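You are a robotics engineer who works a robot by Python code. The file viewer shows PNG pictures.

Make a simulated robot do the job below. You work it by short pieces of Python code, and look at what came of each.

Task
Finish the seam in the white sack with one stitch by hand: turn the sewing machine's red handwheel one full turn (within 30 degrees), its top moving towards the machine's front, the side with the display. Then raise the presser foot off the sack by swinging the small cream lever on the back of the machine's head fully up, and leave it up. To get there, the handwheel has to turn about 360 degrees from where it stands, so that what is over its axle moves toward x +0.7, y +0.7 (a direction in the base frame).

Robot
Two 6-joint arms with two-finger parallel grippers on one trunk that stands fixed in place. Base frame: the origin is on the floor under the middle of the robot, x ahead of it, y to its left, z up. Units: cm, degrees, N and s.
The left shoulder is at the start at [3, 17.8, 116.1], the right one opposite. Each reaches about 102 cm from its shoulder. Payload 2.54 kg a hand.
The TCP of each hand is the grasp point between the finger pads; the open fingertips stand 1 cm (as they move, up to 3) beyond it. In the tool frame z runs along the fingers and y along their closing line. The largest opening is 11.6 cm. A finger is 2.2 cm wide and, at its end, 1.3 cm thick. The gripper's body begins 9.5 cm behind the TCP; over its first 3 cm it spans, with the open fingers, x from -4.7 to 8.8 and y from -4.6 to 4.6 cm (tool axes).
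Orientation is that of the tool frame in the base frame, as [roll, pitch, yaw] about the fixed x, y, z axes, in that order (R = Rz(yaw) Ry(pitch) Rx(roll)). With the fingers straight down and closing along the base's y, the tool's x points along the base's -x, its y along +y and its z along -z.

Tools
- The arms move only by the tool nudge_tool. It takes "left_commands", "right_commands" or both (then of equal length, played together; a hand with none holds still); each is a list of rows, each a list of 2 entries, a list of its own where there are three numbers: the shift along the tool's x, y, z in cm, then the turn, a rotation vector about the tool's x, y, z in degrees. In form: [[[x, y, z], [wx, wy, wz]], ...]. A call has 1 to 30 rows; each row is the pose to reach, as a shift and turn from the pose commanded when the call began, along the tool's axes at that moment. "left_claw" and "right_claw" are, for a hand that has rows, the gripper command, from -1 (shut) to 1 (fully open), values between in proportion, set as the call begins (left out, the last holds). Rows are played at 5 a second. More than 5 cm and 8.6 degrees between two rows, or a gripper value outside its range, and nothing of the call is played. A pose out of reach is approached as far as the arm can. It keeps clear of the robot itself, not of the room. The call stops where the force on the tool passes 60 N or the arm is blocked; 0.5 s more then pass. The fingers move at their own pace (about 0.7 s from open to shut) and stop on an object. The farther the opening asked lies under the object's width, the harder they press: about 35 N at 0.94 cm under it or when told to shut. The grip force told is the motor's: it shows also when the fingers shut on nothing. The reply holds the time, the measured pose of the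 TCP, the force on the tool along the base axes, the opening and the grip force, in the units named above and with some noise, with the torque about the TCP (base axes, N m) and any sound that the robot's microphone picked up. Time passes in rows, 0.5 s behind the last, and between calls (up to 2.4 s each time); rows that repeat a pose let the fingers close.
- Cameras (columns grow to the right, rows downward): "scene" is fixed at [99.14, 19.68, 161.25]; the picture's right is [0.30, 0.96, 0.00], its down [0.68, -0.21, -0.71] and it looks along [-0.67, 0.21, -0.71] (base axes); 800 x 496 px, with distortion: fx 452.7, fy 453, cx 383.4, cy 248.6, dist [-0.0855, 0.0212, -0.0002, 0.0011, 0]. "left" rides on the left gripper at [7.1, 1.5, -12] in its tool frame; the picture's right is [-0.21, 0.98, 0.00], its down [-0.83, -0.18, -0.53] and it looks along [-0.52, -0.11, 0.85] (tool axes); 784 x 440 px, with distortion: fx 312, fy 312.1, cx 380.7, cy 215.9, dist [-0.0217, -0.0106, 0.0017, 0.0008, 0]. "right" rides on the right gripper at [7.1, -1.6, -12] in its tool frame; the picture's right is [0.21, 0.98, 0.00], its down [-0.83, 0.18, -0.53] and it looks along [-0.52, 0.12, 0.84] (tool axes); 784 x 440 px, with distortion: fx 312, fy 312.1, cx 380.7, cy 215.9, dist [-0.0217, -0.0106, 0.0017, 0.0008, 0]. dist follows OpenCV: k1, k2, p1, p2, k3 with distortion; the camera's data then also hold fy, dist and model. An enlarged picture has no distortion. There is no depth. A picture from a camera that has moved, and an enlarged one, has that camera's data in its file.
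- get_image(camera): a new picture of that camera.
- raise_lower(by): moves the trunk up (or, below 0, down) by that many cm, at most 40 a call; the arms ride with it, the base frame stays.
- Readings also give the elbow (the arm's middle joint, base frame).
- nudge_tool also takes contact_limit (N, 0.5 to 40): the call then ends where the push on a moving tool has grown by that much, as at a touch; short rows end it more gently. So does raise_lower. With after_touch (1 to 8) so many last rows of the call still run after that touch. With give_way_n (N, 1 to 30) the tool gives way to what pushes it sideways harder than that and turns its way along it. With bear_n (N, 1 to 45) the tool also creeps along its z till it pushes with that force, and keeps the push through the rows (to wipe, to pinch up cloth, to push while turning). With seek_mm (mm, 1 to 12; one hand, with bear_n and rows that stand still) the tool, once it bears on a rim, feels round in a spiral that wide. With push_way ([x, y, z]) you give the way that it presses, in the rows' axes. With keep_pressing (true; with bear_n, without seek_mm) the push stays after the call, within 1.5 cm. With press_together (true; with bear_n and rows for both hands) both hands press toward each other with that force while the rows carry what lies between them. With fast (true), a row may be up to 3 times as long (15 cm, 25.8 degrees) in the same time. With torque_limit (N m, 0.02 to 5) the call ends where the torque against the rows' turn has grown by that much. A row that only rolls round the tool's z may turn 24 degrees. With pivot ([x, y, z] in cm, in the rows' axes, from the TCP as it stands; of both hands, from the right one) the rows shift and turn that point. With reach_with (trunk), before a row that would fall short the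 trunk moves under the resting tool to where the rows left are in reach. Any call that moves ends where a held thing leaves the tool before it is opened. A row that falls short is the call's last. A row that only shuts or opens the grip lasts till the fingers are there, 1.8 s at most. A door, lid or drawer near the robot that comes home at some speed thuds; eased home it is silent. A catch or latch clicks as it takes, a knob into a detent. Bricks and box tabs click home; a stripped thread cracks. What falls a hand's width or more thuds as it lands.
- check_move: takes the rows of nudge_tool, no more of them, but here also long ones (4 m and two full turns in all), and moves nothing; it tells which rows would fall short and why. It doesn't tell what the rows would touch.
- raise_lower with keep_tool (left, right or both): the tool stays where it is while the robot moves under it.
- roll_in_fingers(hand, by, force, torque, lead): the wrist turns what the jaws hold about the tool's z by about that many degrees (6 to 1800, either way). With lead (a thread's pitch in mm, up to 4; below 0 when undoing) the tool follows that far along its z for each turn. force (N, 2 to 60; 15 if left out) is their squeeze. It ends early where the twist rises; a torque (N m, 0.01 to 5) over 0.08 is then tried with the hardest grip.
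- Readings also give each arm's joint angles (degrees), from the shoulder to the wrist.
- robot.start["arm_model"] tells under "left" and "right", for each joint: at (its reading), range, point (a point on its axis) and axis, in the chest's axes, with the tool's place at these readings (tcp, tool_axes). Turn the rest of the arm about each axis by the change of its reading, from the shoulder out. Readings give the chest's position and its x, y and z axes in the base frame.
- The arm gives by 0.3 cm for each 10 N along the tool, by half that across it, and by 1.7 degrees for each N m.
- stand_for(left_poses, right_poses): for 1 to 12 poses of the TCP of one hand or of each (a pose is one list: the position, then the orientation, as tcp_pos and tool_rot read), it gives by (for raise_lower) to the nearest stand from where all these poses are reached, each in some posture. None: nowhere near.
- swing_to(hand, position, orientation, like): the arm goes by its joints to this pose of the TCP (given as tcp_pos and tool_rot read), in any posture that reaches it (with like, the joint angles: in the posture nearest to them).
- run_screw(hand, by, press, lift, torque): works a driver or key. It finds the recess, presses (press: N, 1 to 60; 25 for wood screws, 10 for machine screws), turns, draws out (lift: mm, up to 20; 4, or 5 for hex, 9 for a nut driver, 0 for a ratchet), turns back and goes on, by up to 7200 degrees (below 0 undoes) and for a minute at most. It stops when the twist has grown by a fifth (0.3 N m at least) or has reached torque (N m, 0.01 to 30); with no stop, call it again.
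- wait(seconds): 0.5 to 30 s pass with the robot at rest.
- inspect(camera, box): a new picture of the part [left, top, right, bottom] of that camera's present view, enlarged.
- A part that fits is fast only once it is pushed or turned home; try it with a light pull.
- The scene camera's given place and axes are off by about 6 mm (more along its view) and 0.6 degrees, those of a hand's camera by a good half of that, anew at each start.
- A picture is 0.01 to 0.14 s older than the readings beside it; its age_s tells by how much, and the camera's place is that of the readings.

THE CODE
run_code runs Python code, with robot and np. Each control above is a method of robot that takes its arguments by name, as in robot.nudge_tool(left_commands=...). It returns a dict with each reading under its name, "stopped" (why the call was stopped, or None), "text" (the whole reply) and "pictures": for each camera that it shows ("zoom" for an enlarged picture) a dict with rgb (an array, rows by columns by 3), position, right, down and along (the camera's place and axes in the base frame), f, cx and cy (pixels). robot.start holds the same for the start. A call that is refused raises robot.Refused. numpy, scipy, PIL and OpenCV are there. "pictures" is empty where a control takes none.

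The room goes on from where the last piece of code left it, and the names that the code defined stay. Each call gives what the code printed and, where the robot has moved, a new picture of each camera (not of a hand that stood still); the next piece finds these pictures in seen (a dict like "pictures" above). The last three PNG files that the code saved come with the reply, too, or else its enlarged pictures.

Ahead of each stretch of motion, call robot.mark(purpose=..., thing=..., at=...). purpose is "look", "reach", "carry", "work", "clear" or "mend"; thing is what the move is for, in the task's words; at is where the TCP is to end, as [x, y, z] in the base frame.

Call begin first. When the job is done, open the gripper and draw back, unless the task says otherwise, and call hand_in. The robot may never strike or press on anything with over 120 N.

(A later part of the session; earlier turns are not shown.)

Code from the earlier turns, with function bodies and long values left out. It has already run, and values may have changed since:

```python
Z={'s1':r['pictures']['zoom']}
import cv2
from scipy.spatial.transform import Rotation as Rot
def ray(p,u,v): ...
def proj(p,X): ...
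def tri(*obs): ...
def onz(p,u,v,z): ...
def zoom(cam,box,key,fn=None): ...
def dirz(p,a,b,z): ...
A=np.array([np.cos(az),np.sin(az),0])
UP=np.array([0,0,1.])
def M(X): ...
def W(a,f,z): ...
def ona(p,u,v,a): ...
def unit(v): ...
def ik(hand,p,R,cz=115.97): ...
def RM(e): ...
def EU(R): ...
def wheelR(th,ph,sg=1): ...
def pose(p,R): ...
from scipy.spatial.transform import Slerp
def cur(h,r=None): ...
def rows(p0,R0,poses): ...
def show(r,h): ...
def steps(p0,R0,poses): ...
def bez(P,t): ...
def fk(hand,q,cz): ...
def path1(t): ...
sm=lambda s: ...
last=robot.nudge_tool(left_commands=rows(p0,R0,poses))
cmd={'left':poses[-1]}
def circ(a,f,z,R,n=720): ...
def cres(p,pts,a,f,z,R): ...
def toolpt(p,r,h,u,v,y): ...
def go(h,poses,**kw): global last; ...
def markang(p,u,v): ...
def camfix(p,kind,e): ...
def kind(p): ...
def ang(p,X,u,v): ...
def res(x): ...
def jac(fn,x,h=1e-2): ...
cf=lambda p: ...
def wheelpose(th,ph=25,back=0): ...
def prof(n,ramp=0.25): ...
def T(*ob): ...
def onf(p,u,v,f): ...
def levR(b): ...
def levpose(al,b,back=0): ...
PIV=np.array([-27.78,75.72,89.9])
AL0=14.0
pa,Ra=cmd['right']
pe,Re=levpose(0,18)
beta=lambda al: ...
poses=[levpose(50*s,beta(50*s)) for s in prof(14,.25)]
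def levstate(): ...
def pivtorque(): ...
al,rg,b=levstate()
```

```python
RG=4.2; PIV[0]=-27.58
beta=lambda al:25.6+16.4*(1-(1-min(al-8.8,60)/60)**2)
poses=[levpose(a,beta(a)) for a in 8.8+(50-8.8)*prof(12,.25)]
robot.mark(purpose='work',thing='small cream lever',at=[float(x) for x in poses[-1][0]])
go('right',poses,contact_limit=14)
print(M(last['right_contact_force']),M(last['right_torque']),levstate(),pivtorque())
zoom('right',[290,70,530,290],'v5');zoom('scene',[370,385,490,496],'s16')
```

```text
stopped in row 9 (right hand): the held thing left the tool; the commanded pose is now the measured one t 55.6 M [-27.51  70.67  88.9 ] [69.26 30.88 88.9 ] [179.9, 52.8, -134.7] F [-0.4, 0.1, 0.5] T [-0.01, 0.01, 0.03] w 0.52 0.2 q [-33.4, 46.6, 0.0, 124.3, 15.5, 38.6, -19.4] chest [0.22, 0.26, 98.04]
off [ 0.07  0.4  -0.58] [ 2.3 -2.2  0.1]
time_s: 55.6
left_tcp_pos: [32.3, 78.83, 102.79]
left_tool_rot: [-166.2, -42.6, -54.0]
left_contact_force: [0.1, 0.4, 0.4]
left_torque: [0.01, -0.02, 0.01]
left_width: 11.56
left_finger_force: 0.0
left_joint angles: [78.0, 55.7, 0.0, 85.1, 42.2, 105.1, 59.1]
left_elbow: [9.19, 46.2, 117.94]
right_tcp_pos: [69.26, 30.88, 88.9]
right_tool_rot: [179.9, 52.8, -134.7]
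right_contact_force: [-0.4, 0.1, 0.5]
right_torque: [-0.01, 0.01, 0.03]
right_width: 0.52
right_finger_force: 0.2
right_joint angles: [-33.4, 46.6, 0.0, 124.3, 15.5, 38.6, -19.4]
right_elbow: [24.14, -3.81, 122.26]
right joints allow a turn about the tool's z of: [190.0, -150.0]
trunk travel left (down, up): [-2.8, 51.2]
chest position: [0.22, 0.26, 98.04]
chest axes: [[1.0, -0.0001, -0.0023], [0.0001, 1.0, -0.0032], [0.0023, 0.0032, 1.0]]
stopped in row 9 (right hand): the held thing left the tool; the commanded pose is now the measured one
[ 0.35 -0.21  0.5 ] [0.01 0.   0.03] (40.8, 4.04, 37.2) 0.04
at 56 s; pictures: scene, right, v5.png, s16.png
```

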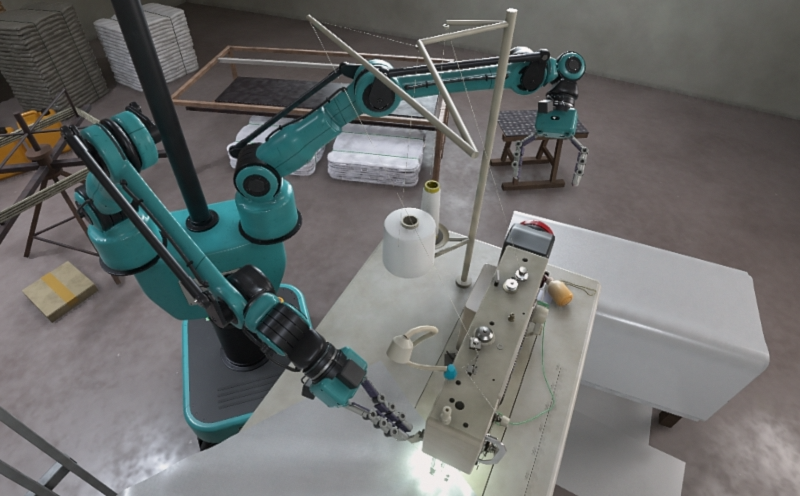

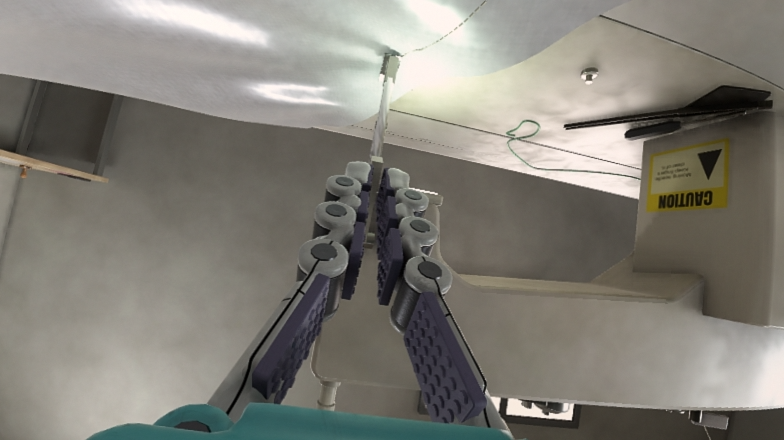

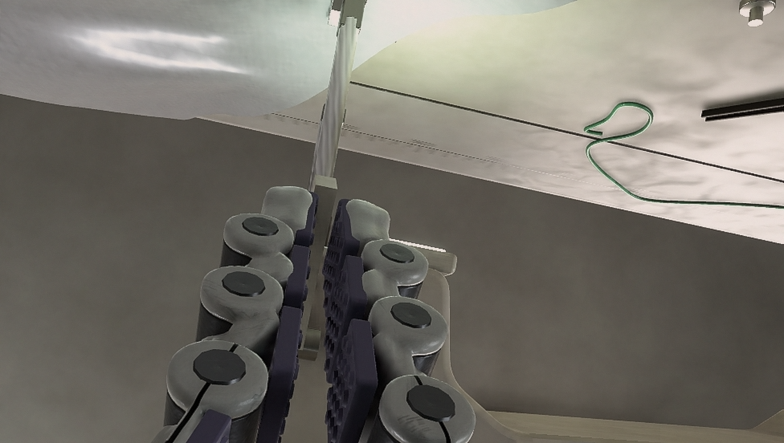

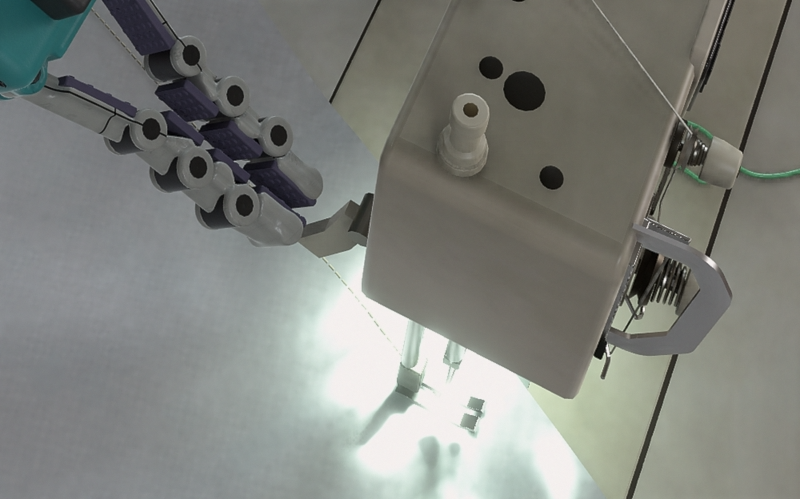

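```python
zoom('scene',[395,405,475,475],'s17');zoom('scene',[405,440,475,496],'n5');zoom('right',[320,30,450,105],'f1')
```

```text
at 56 s; pictures: s17.png, n5.png, f1.png
```

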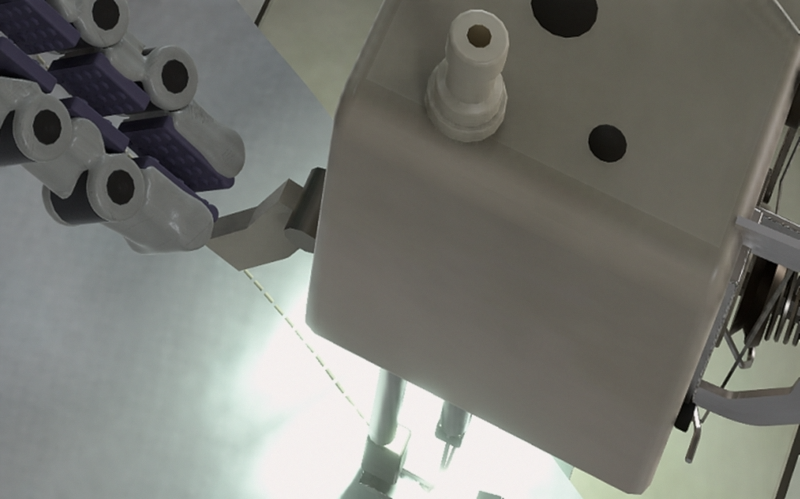

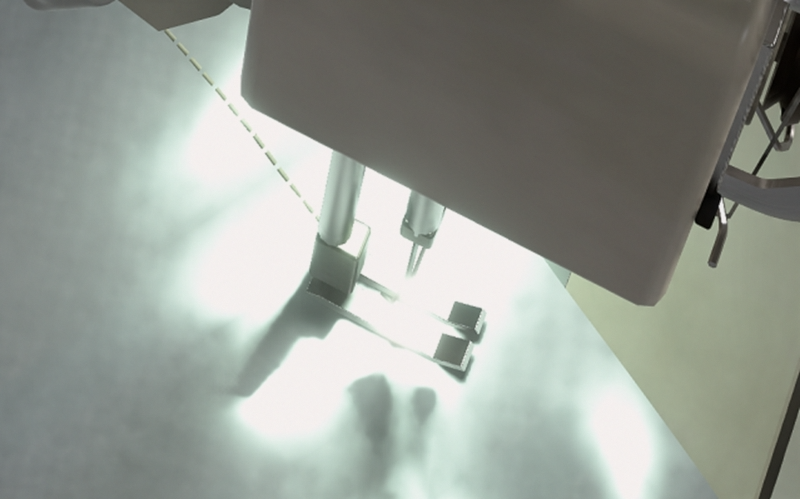

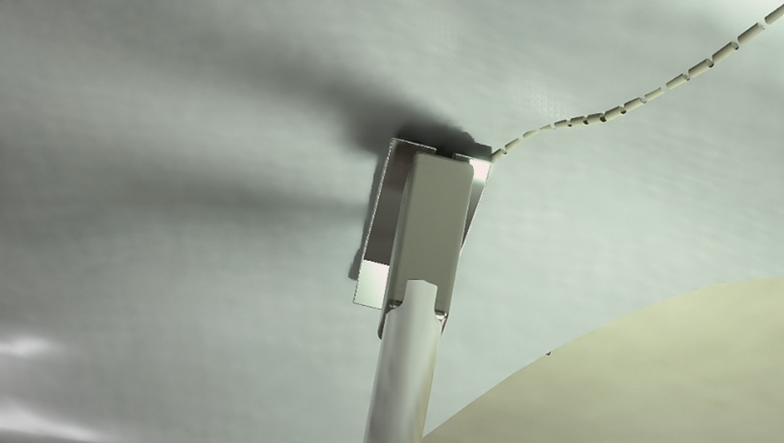

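```python
def levang(k,u,v,ref=(268,289)):
    pv=M(ona(cf(Z['s4']),301,238,-28.42))
    f=lambda k,u,v:(lambda d:(np.degrees(np.arctan2(-d[1],-d[2])),np.hypot(d[1],d[2])))(M(ona(cf(Z[k]),u,v,-27.9))-pv)
    a,b=f(k,u,v),f('s4',*ref);return round(a[0]-b[0],1),round(a[1],2),round(b[1],2)
print(levang('s17',240,270),levang('s17',206,246,(229,262)),T(('v5',318,187),('s17',206,246)))
GO=2.0; RG=4.25; AL0=14.0
def levpose(al,b,back=0):
    t=np.radians(AL0+al); G=W(PIV[0],PIV[1]-RG*np.sin(t),PIV[2]-RG*np.cos(t)); R=levR(b)
    return G-(GO+back)*R[:,2],R
def levstate():
    p,R=cur('right');G=M(p+GO*R[:,2]);d=G-PIV
    return round(float(np.degrees(np.arctan2(-d[1],-d[2]))-AL0),1),round(float(np.hypot(d[1],d[2])),2),round(float(np.degrees(np.arcsin(-R[2,2]))),1)
pa,Ra=cmd['right']; pe,Re=levpose(8,15.5)
sl=Slerp([0,1],Rot.from_matrix([Ra,Re]))
poses=[(pa,Ra)]+[(pa+(pe-pa)*s,sl(min(s,1)).as_matrix()) for s in prof(9,.35)]
robot.mark(purpose='mend',thing='small cream lever',at=[float(x) for x in pe])
go('right',poses,right_claw=-0.55,contact_limit=8)
if not last['stopped']:
    go('right',[(pe,Re)],right_claw=-1)
print(levstate(),pivtorque())
zoom('right',[290,70,530,290],'v6');zoom('scene',[385,395,475,475],'s18')
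```

```text
(np.float64(9.1), np.float64(5.06), np.float64(5.15)) (np.float64(7.7), np.float64(5.08), np.float64(5.03)) (array([-27.85,  73.54,  85.77]), [0.1, 0.1])
None t 58.3 M [-27.6   72.24  86.32] [70.43 31.94 86.32] [179.9, 74.5, -134.9] F [-0.2, 0.4, 0.1] T [-0.02, -0.02, -0.02] w 2.6 0.0 q [-32.8, 55.4, 0.0, 139.7, 38.5, 19.5, -40.1] chest [0.25, 0.27, 98.04]
off [-0.02  0.04 -0.17] [ 0.   0.  -0.1]
None t 58.8 M [-27.55  72.24  86.31] [70.4  31.97 86.31] [179.8, 74.4, -134.9] F [0.3, 1.3, 0.6] T [0.02, -0.04, -0.02] w 0.74 34.5 q [-32.9, 55.4, 0.0, 139.7, 38.3, 19.5, -39.9] chest [0.25, 0.27, 98.04]
off [ 0.03  0.04 -0.18] [-0.   0.1 -0. ]
(6.6, 4.41, 15.6) -0.06
at 59 s; pictures: scene, right, v6.png, s18.png
```

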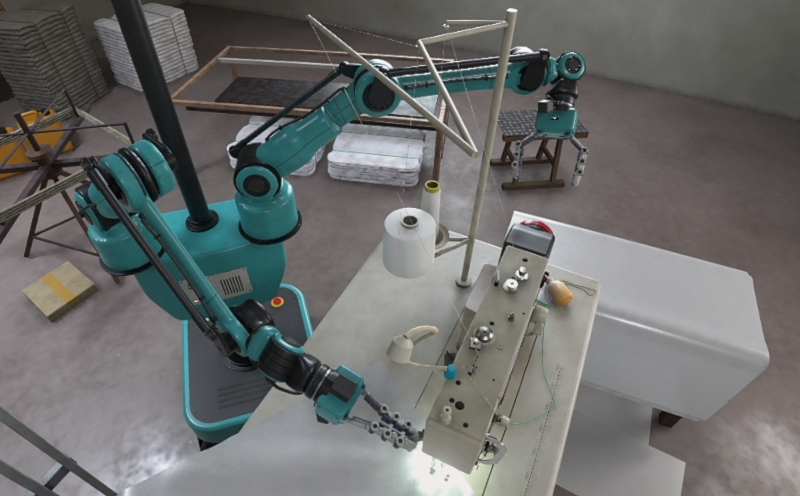

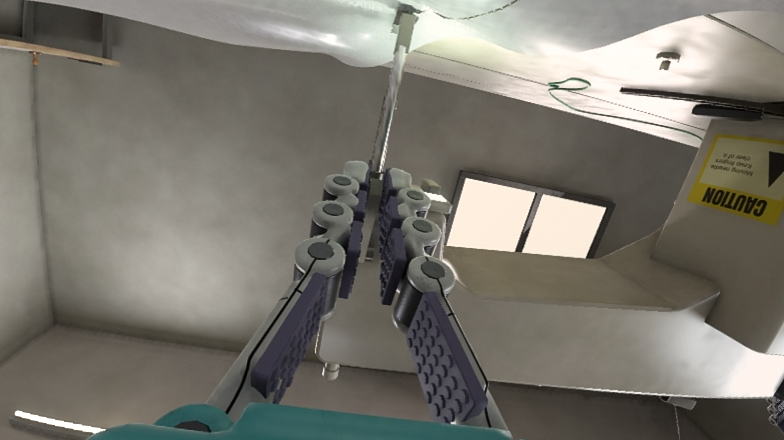

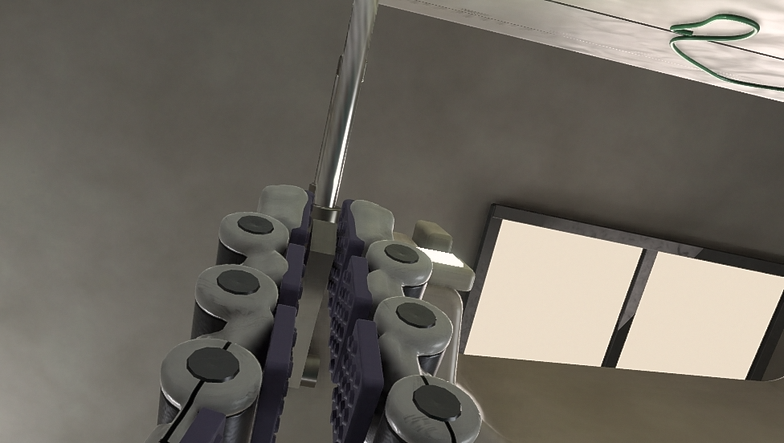

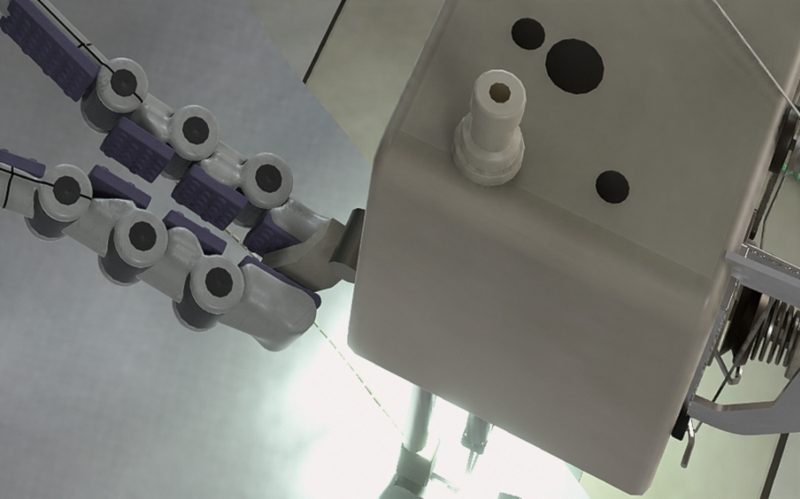

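```python
cmd['right']=cur('right'); al,RG,b0=levstate(); AL0+=al-8
poses=[levpose(8+d,b0+d) for d in 34*prof(12,.25)]
print(steps(*cmd['right'],poses))
robot.mark(purpose='work',thing='small cream lever',at=[float(x) for x in poses[-1][0]])
go('right',poses,contact_limit=28)
print(M(last['right_contact_force']),M(last['right_torque']),levstate(),pivtorque())
zoom('right',[290,70,530,290],'v7');zoom('scene',[385,395,475,475],'s19')
```

```text
(np.float64(0.3188922159010888), np.float64(3.655913978494628))
None t 61.6 M [-27.55  71.18  88.63] [69.65 31.22 88.63] [180.0, 40.7, -135.0] F [4.4, 6.0, -8.0] T [0.17, 0.0, 0.0] w 0.74 35.1 q [-34.1, 48.9, 0.0, 114.8, 9.4, 49.7, -14.4] chest [0.36, 0.58, 97.94]
off [ 0.03  0.35 -0.24] [ 0.2 -0.2 -0.3]
[ 1.09  7.36 -8.  ] [-0.12  0.12  0.  ] (36.6, 4.27, 49.3) -0.58
at 62 s; pictures: scene, right, v7.png, s19.png
```

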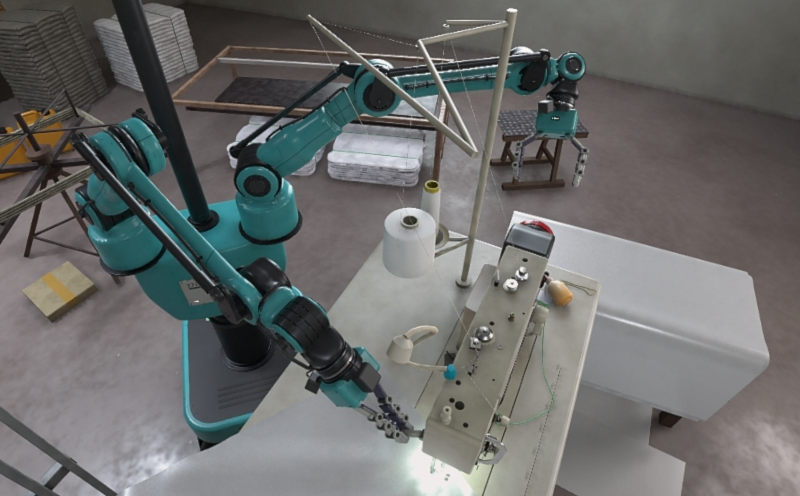

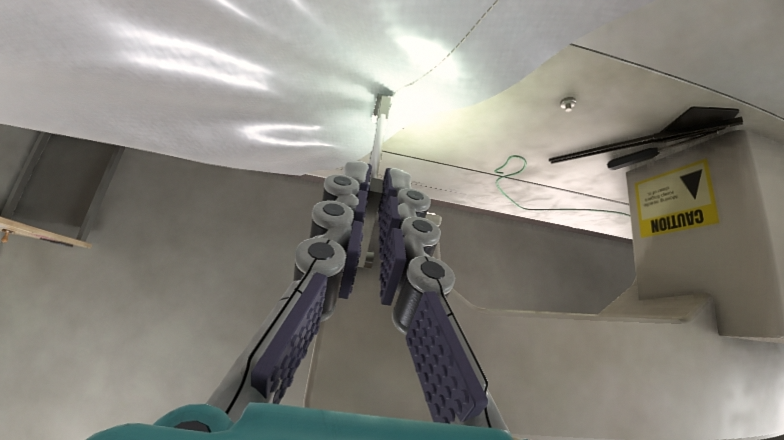

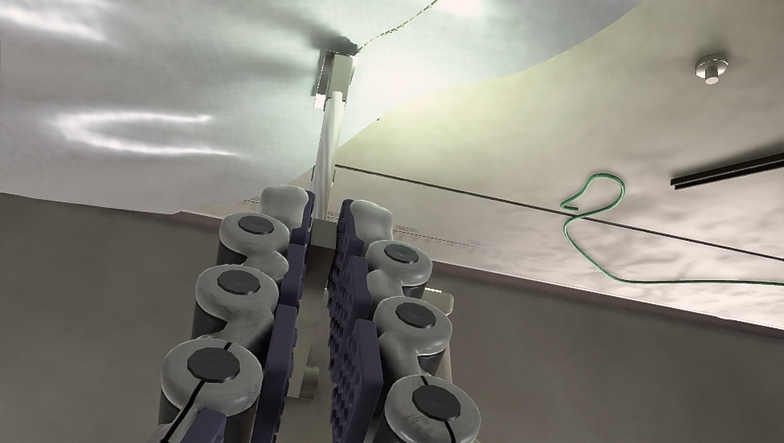

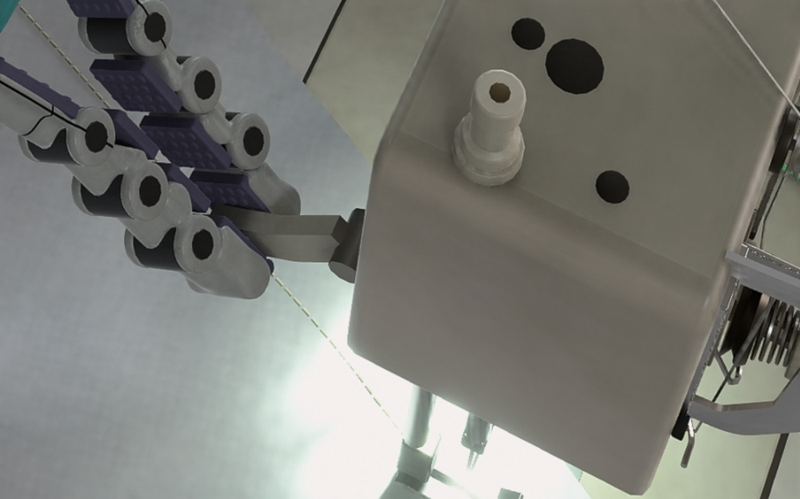

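```python
poses=[]
for s in prof(14,.2):
    RG=4.41-0.3*min(1,2*s); poses.append(levpose(42+33*s,49.6+3*s))
robot.mark(purpose='work',thing='small cream lever',at=[float(x) for x in poses[-1][0]])
go('right',poses,contact_limit=16)
print(M(last['right_contact_force']),M(last['right_torque']),levstate(),pivtorque())
zoom('right',[290,70,530,290],'v8');zoom('scene',[385,395,475,475],'s20')
```

```text
stopped in row 9 (right hand): the force on the tool changed by as much as was asked; the commanded pose now lies on the row's line, as far along as the tool got t 63.9 M [-27.52  70.87  89.46] [69.41 31.02 89.46] [179.9, 38.0, -134.8] F [1.7, 3.6, -0.1] T [-0.01, 0.16, -0.02] w 0.74 35.3 q [-34.1, 49.1, 0.0, 111.9, 8.8, 52.6, -14.1] chest [0.32, 0.44, 97.98]
off [ 0.06  0.47 -1.86] [ 0.5 -0.4 -0. ]
time_s: 63.9
left_tcp_pos: [32.31, 78.7, 102.8]
left_tool_rot: [-166.2, -42.6, -54.0]
left_contact_force: [0.3, -0.5, 1.5]
left_torque: [-0.02, 0.0, -0.01]
left_width: 11.56
left_finger_force: 0.0
left_joint angles: [78.1, 55.5, 0.0, 85.3, 42.2, 105.1, 59.1]
left_elbow: [8.67, 46.57, 117.99]
right_tcp_pos: [69.41, 31.02, 89.46]
right_tool_rot: [179.9, 38.0, -134.8]
right_contact_force: [1.7, 3.6, -0.1]
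right_torque: [-0.01, 0.16, -0.02]
right_width: 0.74
right_finger_force: 35.3
right_joint angles: [-34.1, 49.1, 0.0, 111.9, 8.8, 52.6, -14.1]
right_elbow: [25.13, -2.61, 121.37]
right joints allow a turn about the tool's z of: [180.0, -150.0]
trunk travel left (down, up): [-2.8, 51.2]
chest position: [0.32, 0.44, 97.98]
chest axes: [[1.0, -0.0001, -0.0027], [0.0001, 1.0, -0.0038], [0.0028, 0.0038, 1.0]]
stopped in row 9 (right hand): the force on the tool changed by as much as was asked; the commanded pose now lies on the row's line, as far along as the tool got
[ 1.32  3.75 -0.1 ] [ 0.12  0.11 -0.02] (48.2, 4.15, 52.0) 0.1
at 64 s; pictures: scene, right, v8.png, s20.png
```

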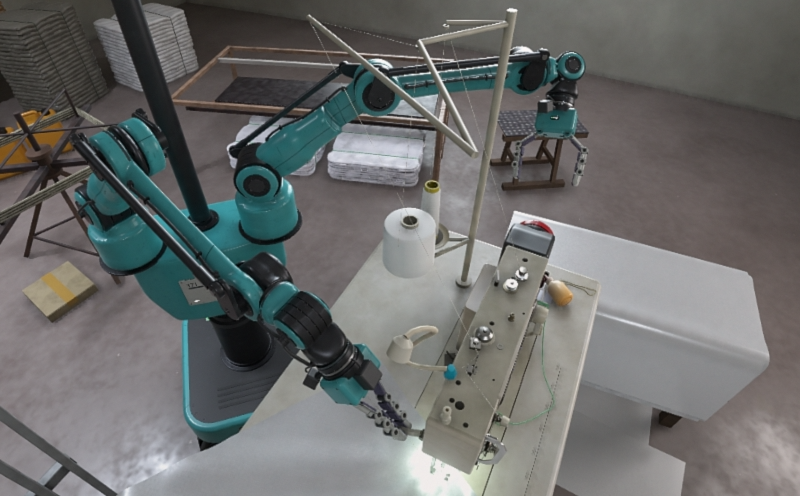

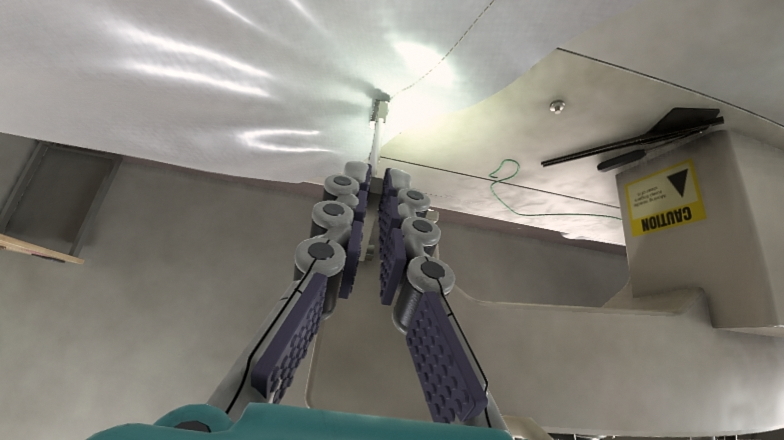

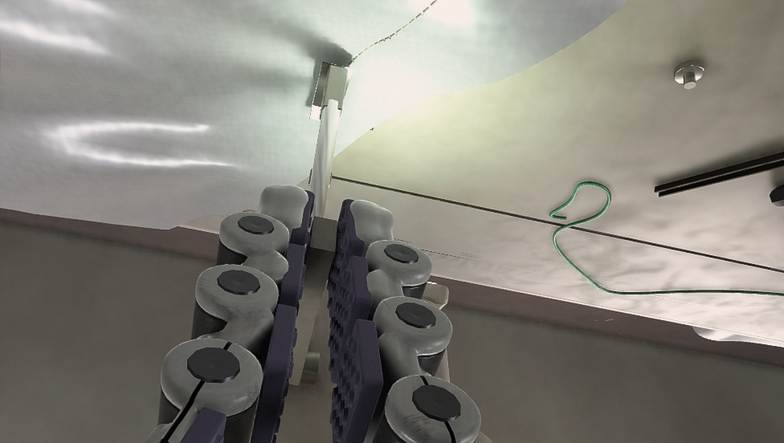

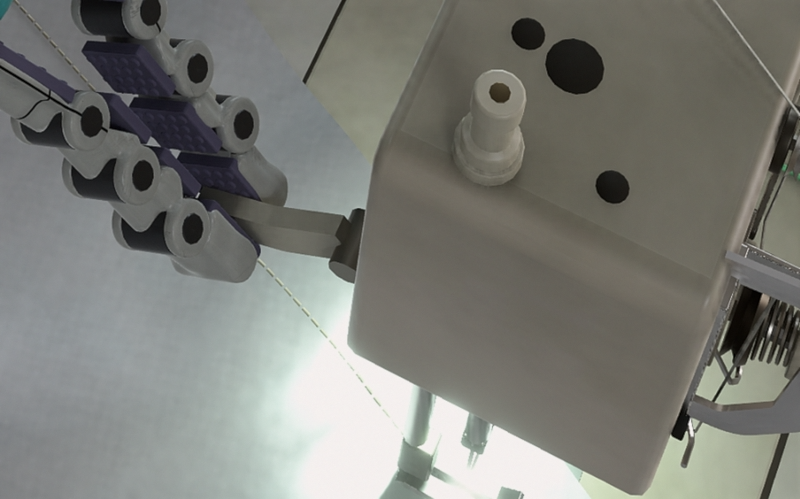

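```python
print(levang('s20',199,199,(229,262)))
zoom('scene',[405,440,475,496],'n6','n6.png')
al,rg,b=levstate(); RG=4.12
poses=[levpose(al+(82-al)*s,52) for s in prof(14,.2)]
robot.mark(purpose='work',thing='small cream lever',at=[float(x) for x in poses[-1][0]])
go('right',poses,contact_limit=33)
print(M(last['right_contact_force']),M(last['right_torque']),levstate(),pivtorque())
zoom('right',[290,70,530,290],'v9');zoom('scene',[385,395,475,475],'s21');zoom('scene',[405,440,475,496],'n7')
```

```text
(np.float64(51.0), np.float64(4.67), np.float64(5.03))
stopped in row 14 (right hand): the force on the tool changed by as much as was asked; the commanded pose now lies on the row's line, as far along as the tool got t 67.4 M [-27.58  70.28  91.03] [69.04 30.56 91.03] [179.8, 36.9, -134.8] F [2.9, 5.4, -17.5] T [-0.37, 0.35, -0.02] w 0.74 35.3 q [-34.1, 47.2, 0.0, 109.7, 8.5, 53.6, -13.8] chest [0.39, 0.48, 97.93]
off [ 0.   -0.1  -0.78] [-0.7  0.9  0. ]
time_s: 67.4
left_tcp_pos: [32.37, 78.74, 102.66]
left_tool_rot: [-166.3, -42.6, -53.9]
left_contact_force: [-0.6, 0.1, -0.4]
left_torque: [0.0, -0.03, 0.02]
left_width: 11.56
left_finger_force: 0.1
left_joint angles: [78.1, 55.3, 0.0, 85.3, 42.2, 105.1, 59.0]
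left_elbow: [9.27, 45.96, 118.22]
right_tcp_pos: [69.04, 30.56, 91.03]
right_tool_rot: [179.8, 36.9, -134.8]
right_contact_force: [2.9, 5.4, -17.5]
right_torque: [-0.37, 0.35, -0.02]
right_width: 0.74
right_finger_force: 35.3
right_joint angles: [-34.1, 47.2, 0.0, 109.7, 8.5, 53.6, -13.8]
right_elbow: [24.5, -3.49, 121.94]
right joints allow a turn about the tool's z of: [180.0, -150.0]
trunk travel left (down, up): [-2.8, 51.2]
chest position: [0.39, 0.48, 97.93]
chest axes: [[1.0, 0.0, -0.0046], [0.0, 1.0, -0.0048], [0.0046, 0.0048, 1.0]]
heard: click
stopped in row 14 (right hand): the force on the tool changed by as much as was asked; the commanded pose now lies on the row's line, as far along as the tool got
[  1.74   5.88 -17.5 ] [ 0.51 -0.01 -0.02] (71.1, 4.26, 53.1) -0.38
at 67 s; pictures: scene, right, v9.png, s21.png, n7.png
```

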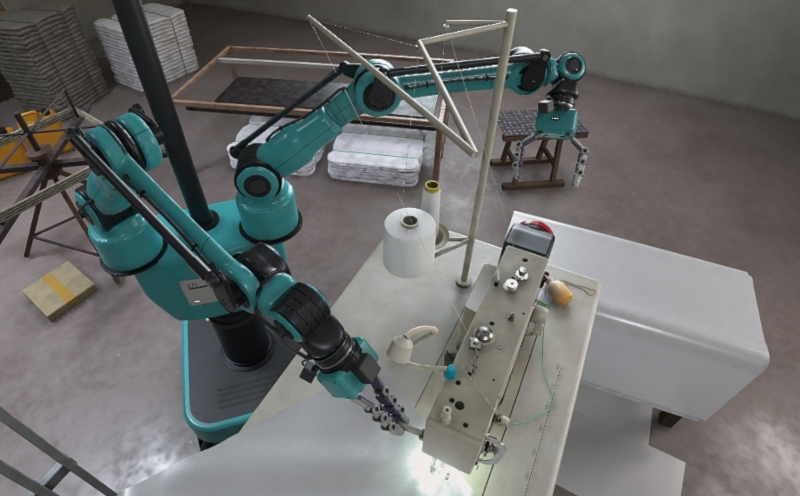

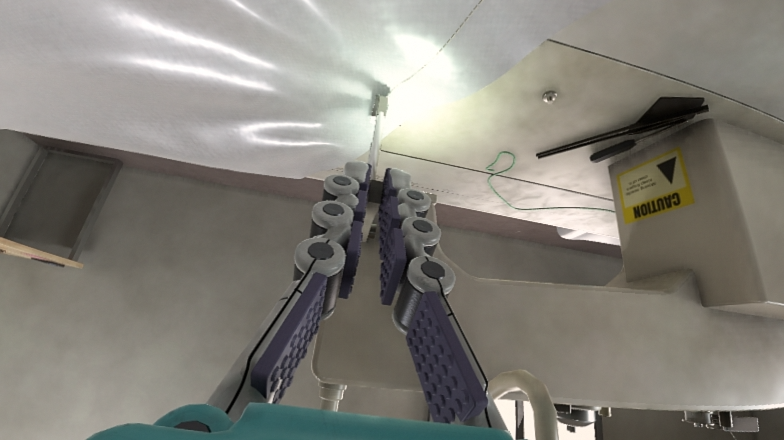

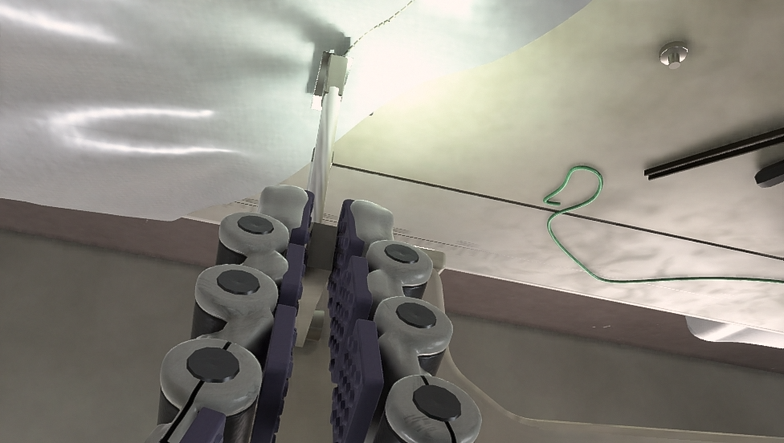

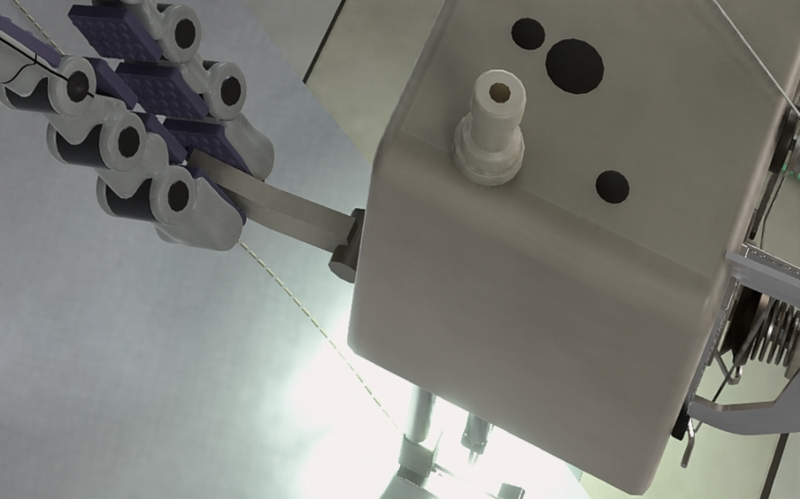

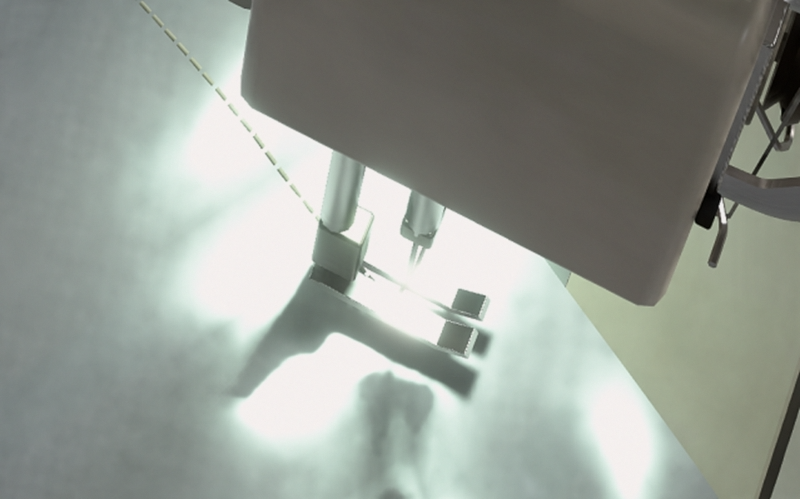

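```python
print(levang('s21',186,163,(229,262)))
al,RG,b=levstate()
poses=[levpose(al+5*s,b+2.5*s) for s in (0.3,0.7,1,1)]
robot.mark(purpose='work',thing='small cream lever',at=[float(x) for x in poses[-1][0]])
go('right',poses)
print(M(last['right_contact_force']),M(last['right_torque']),levstate(),pivtorque())
zoom('scene',[385,395,475,475],'s22');zoom('scene',[405,440,475,496],'n8')
def shift(k1,k2,box):
    g=lambda k:cv2.cvtColor(Z[k]['rgb'],cv2.COLOR_RGB2GRAY).astype(np.float32)
    x0,y0,x1,y1=box;t=cv2.resize(g(k1)[y0:y1,x0:x1],None,fx=5,fy=5,interpolation=cv2.INTER_CUBIC);i=cv2.resize(g(k2)[y0-22:y1+22,x0-22:x1+22],None,fx=5,fy=5,interpolation=cv2.INTER_CUBIC)
    return np.array(cv2.minMaxLoc(cv2.matchTemplate(i,t,cv2.TM_CCOEFF_NORMED))[3])/5-22
for k in('n0','n5','n6','n8'):print(k,shift('n7',k,(448,284,494,318)))
```

```text
(np.float64(73.3), np.float64(4.91), np.float64(5.03))
None t 68.3 M [-27.58  70.34  91.06] [69.08 30.6  91.06] [-179.7, 35.2, -134.5] F [0.2, 7.2, -31.1] T [-0.24, 0.33, -0.03] w 0.82 34.8 q [-34.3, 47.7, 0.0, 108.2, 7.5, 55.1, -13.4] chest [0.5, 0.51, 98.04]
off [ 0.    0.01 -0.39] [ 0.4 -0.7  0. ]
[  4.92   5.26 -31.1 ] [ 0.4   0.07 -0.03] (71.1, 4.26, 54.8) -1.21
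n0 [-4.  14.4]
n5 [-3.4 12.4]
n6 [-1.4  5.2]
n8 [0. 0.]
at 68 s; pictures: scene, s22.png, n8.png
```

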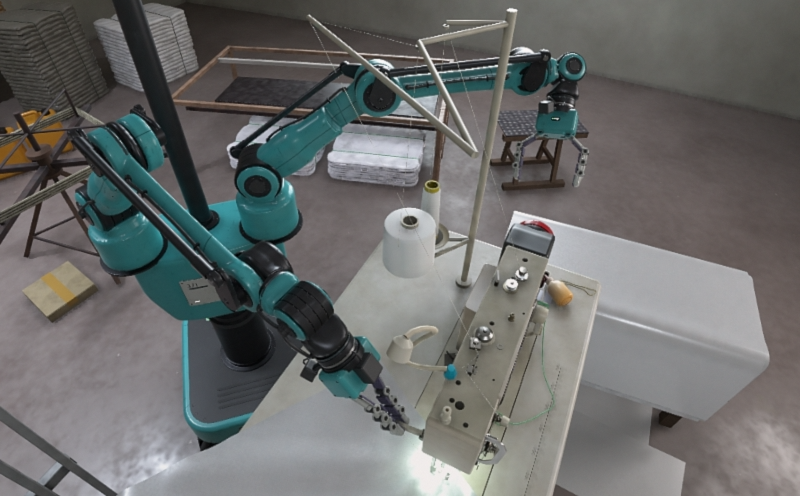

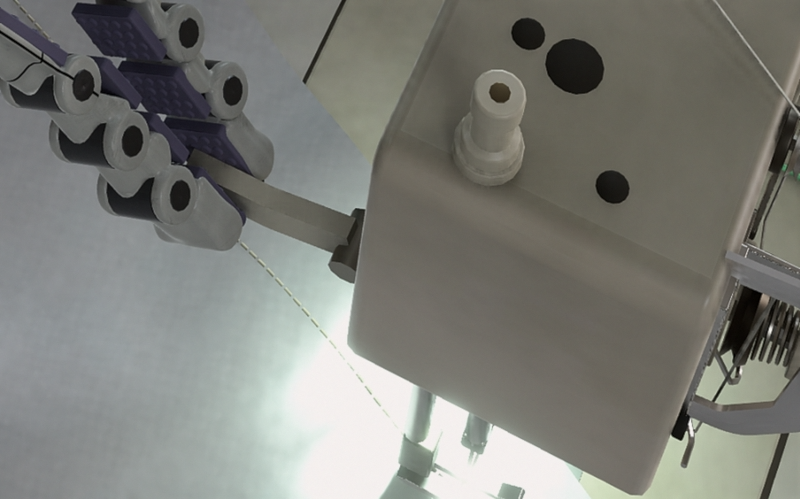

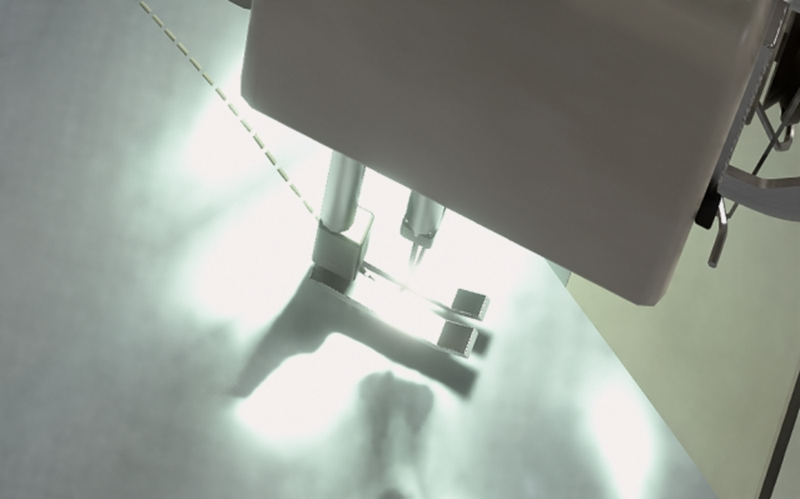

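```python
pa,Ra=cmd['right']; pe=pa+W(0,-16,4)
poses=[(pa-0.4*UP,Ra),(pa-0.4*UP,Ra)]+[(pa-0.4*UP+(pe-pa)*s,Ra) for s in prof(9,.35)]
robot.mark(purpose='clear',thing='small cream lever',at=[float(x) for x in poses[-1][0]])
go('right',poses,right_claw=0.0)
zoom('scene',[385,395,475,475],'s23');zoom('scene',[405,440,475,496],'n9');zoom('left',[300,60,480,190],'w9')
print(shift('n7','n9',(448,284,494,318)),'needle',shift('n0','n9',(398,215,440,250)))
```

```text
None t 70.9 M [-27.73  53.95  94.7 ] [57.66 18.84 94.7 ] [-179.5, 36.4, -134.7] F [-1.0, 0.0, 0.7] T [-0.02, 0.01, -0.03] w 5.76 0.0 q [-30.7, 21.6, 0.0, 120.0, 10.1, 54.6, -17.8] chest [0.19, 0.2, 97.92]
off [-0.15 -0.38 -0.35] [ 1.1 -1.7 -0.3]
[0. 0.] needle [ 0.2 -0.2]
at 71 s; pictures: scene, right, s23.png, n9.png, w9.png
```

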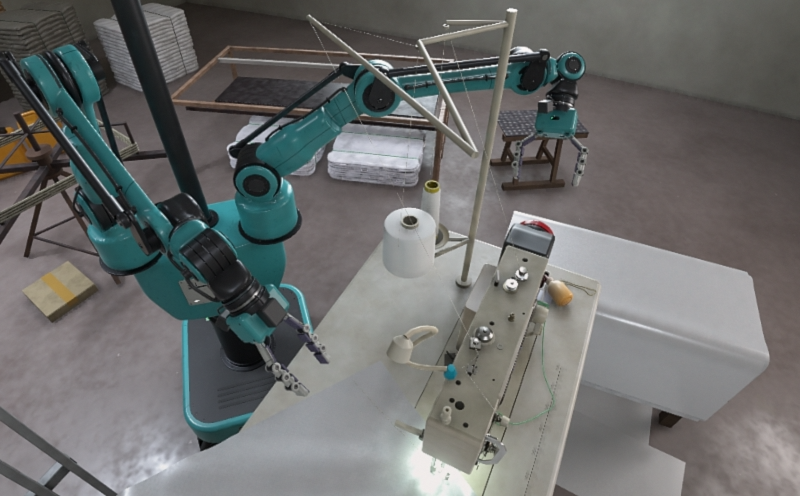

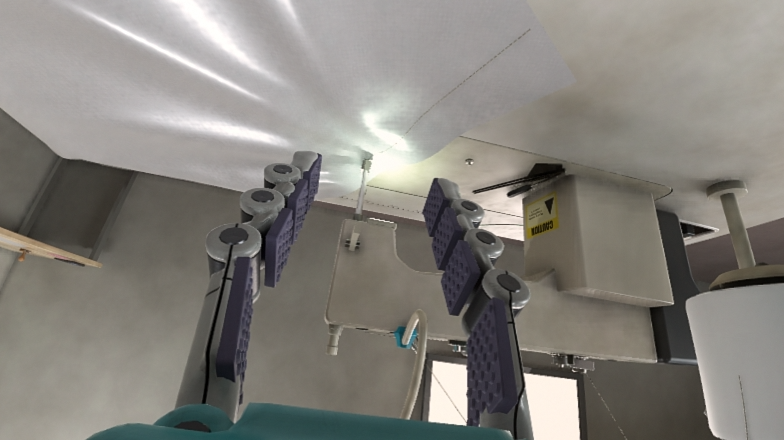

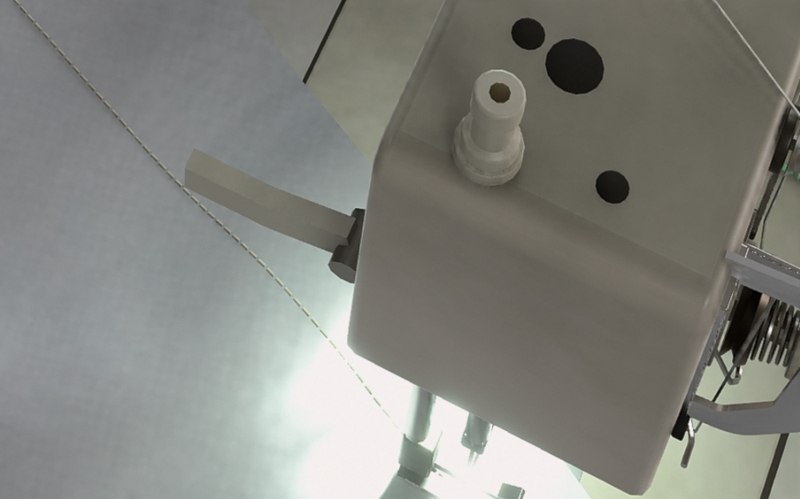

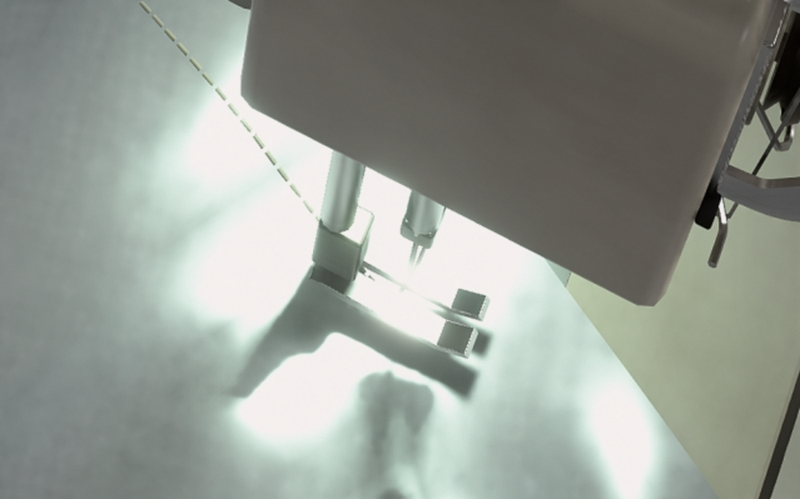

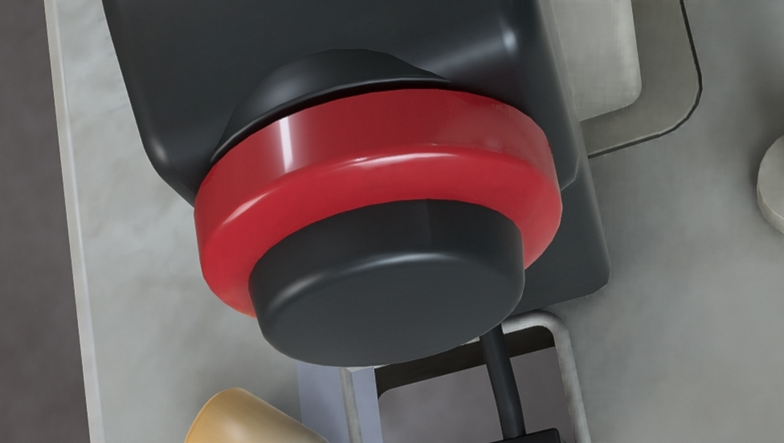

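Request:
hand_in()

```text
Handed in.
```

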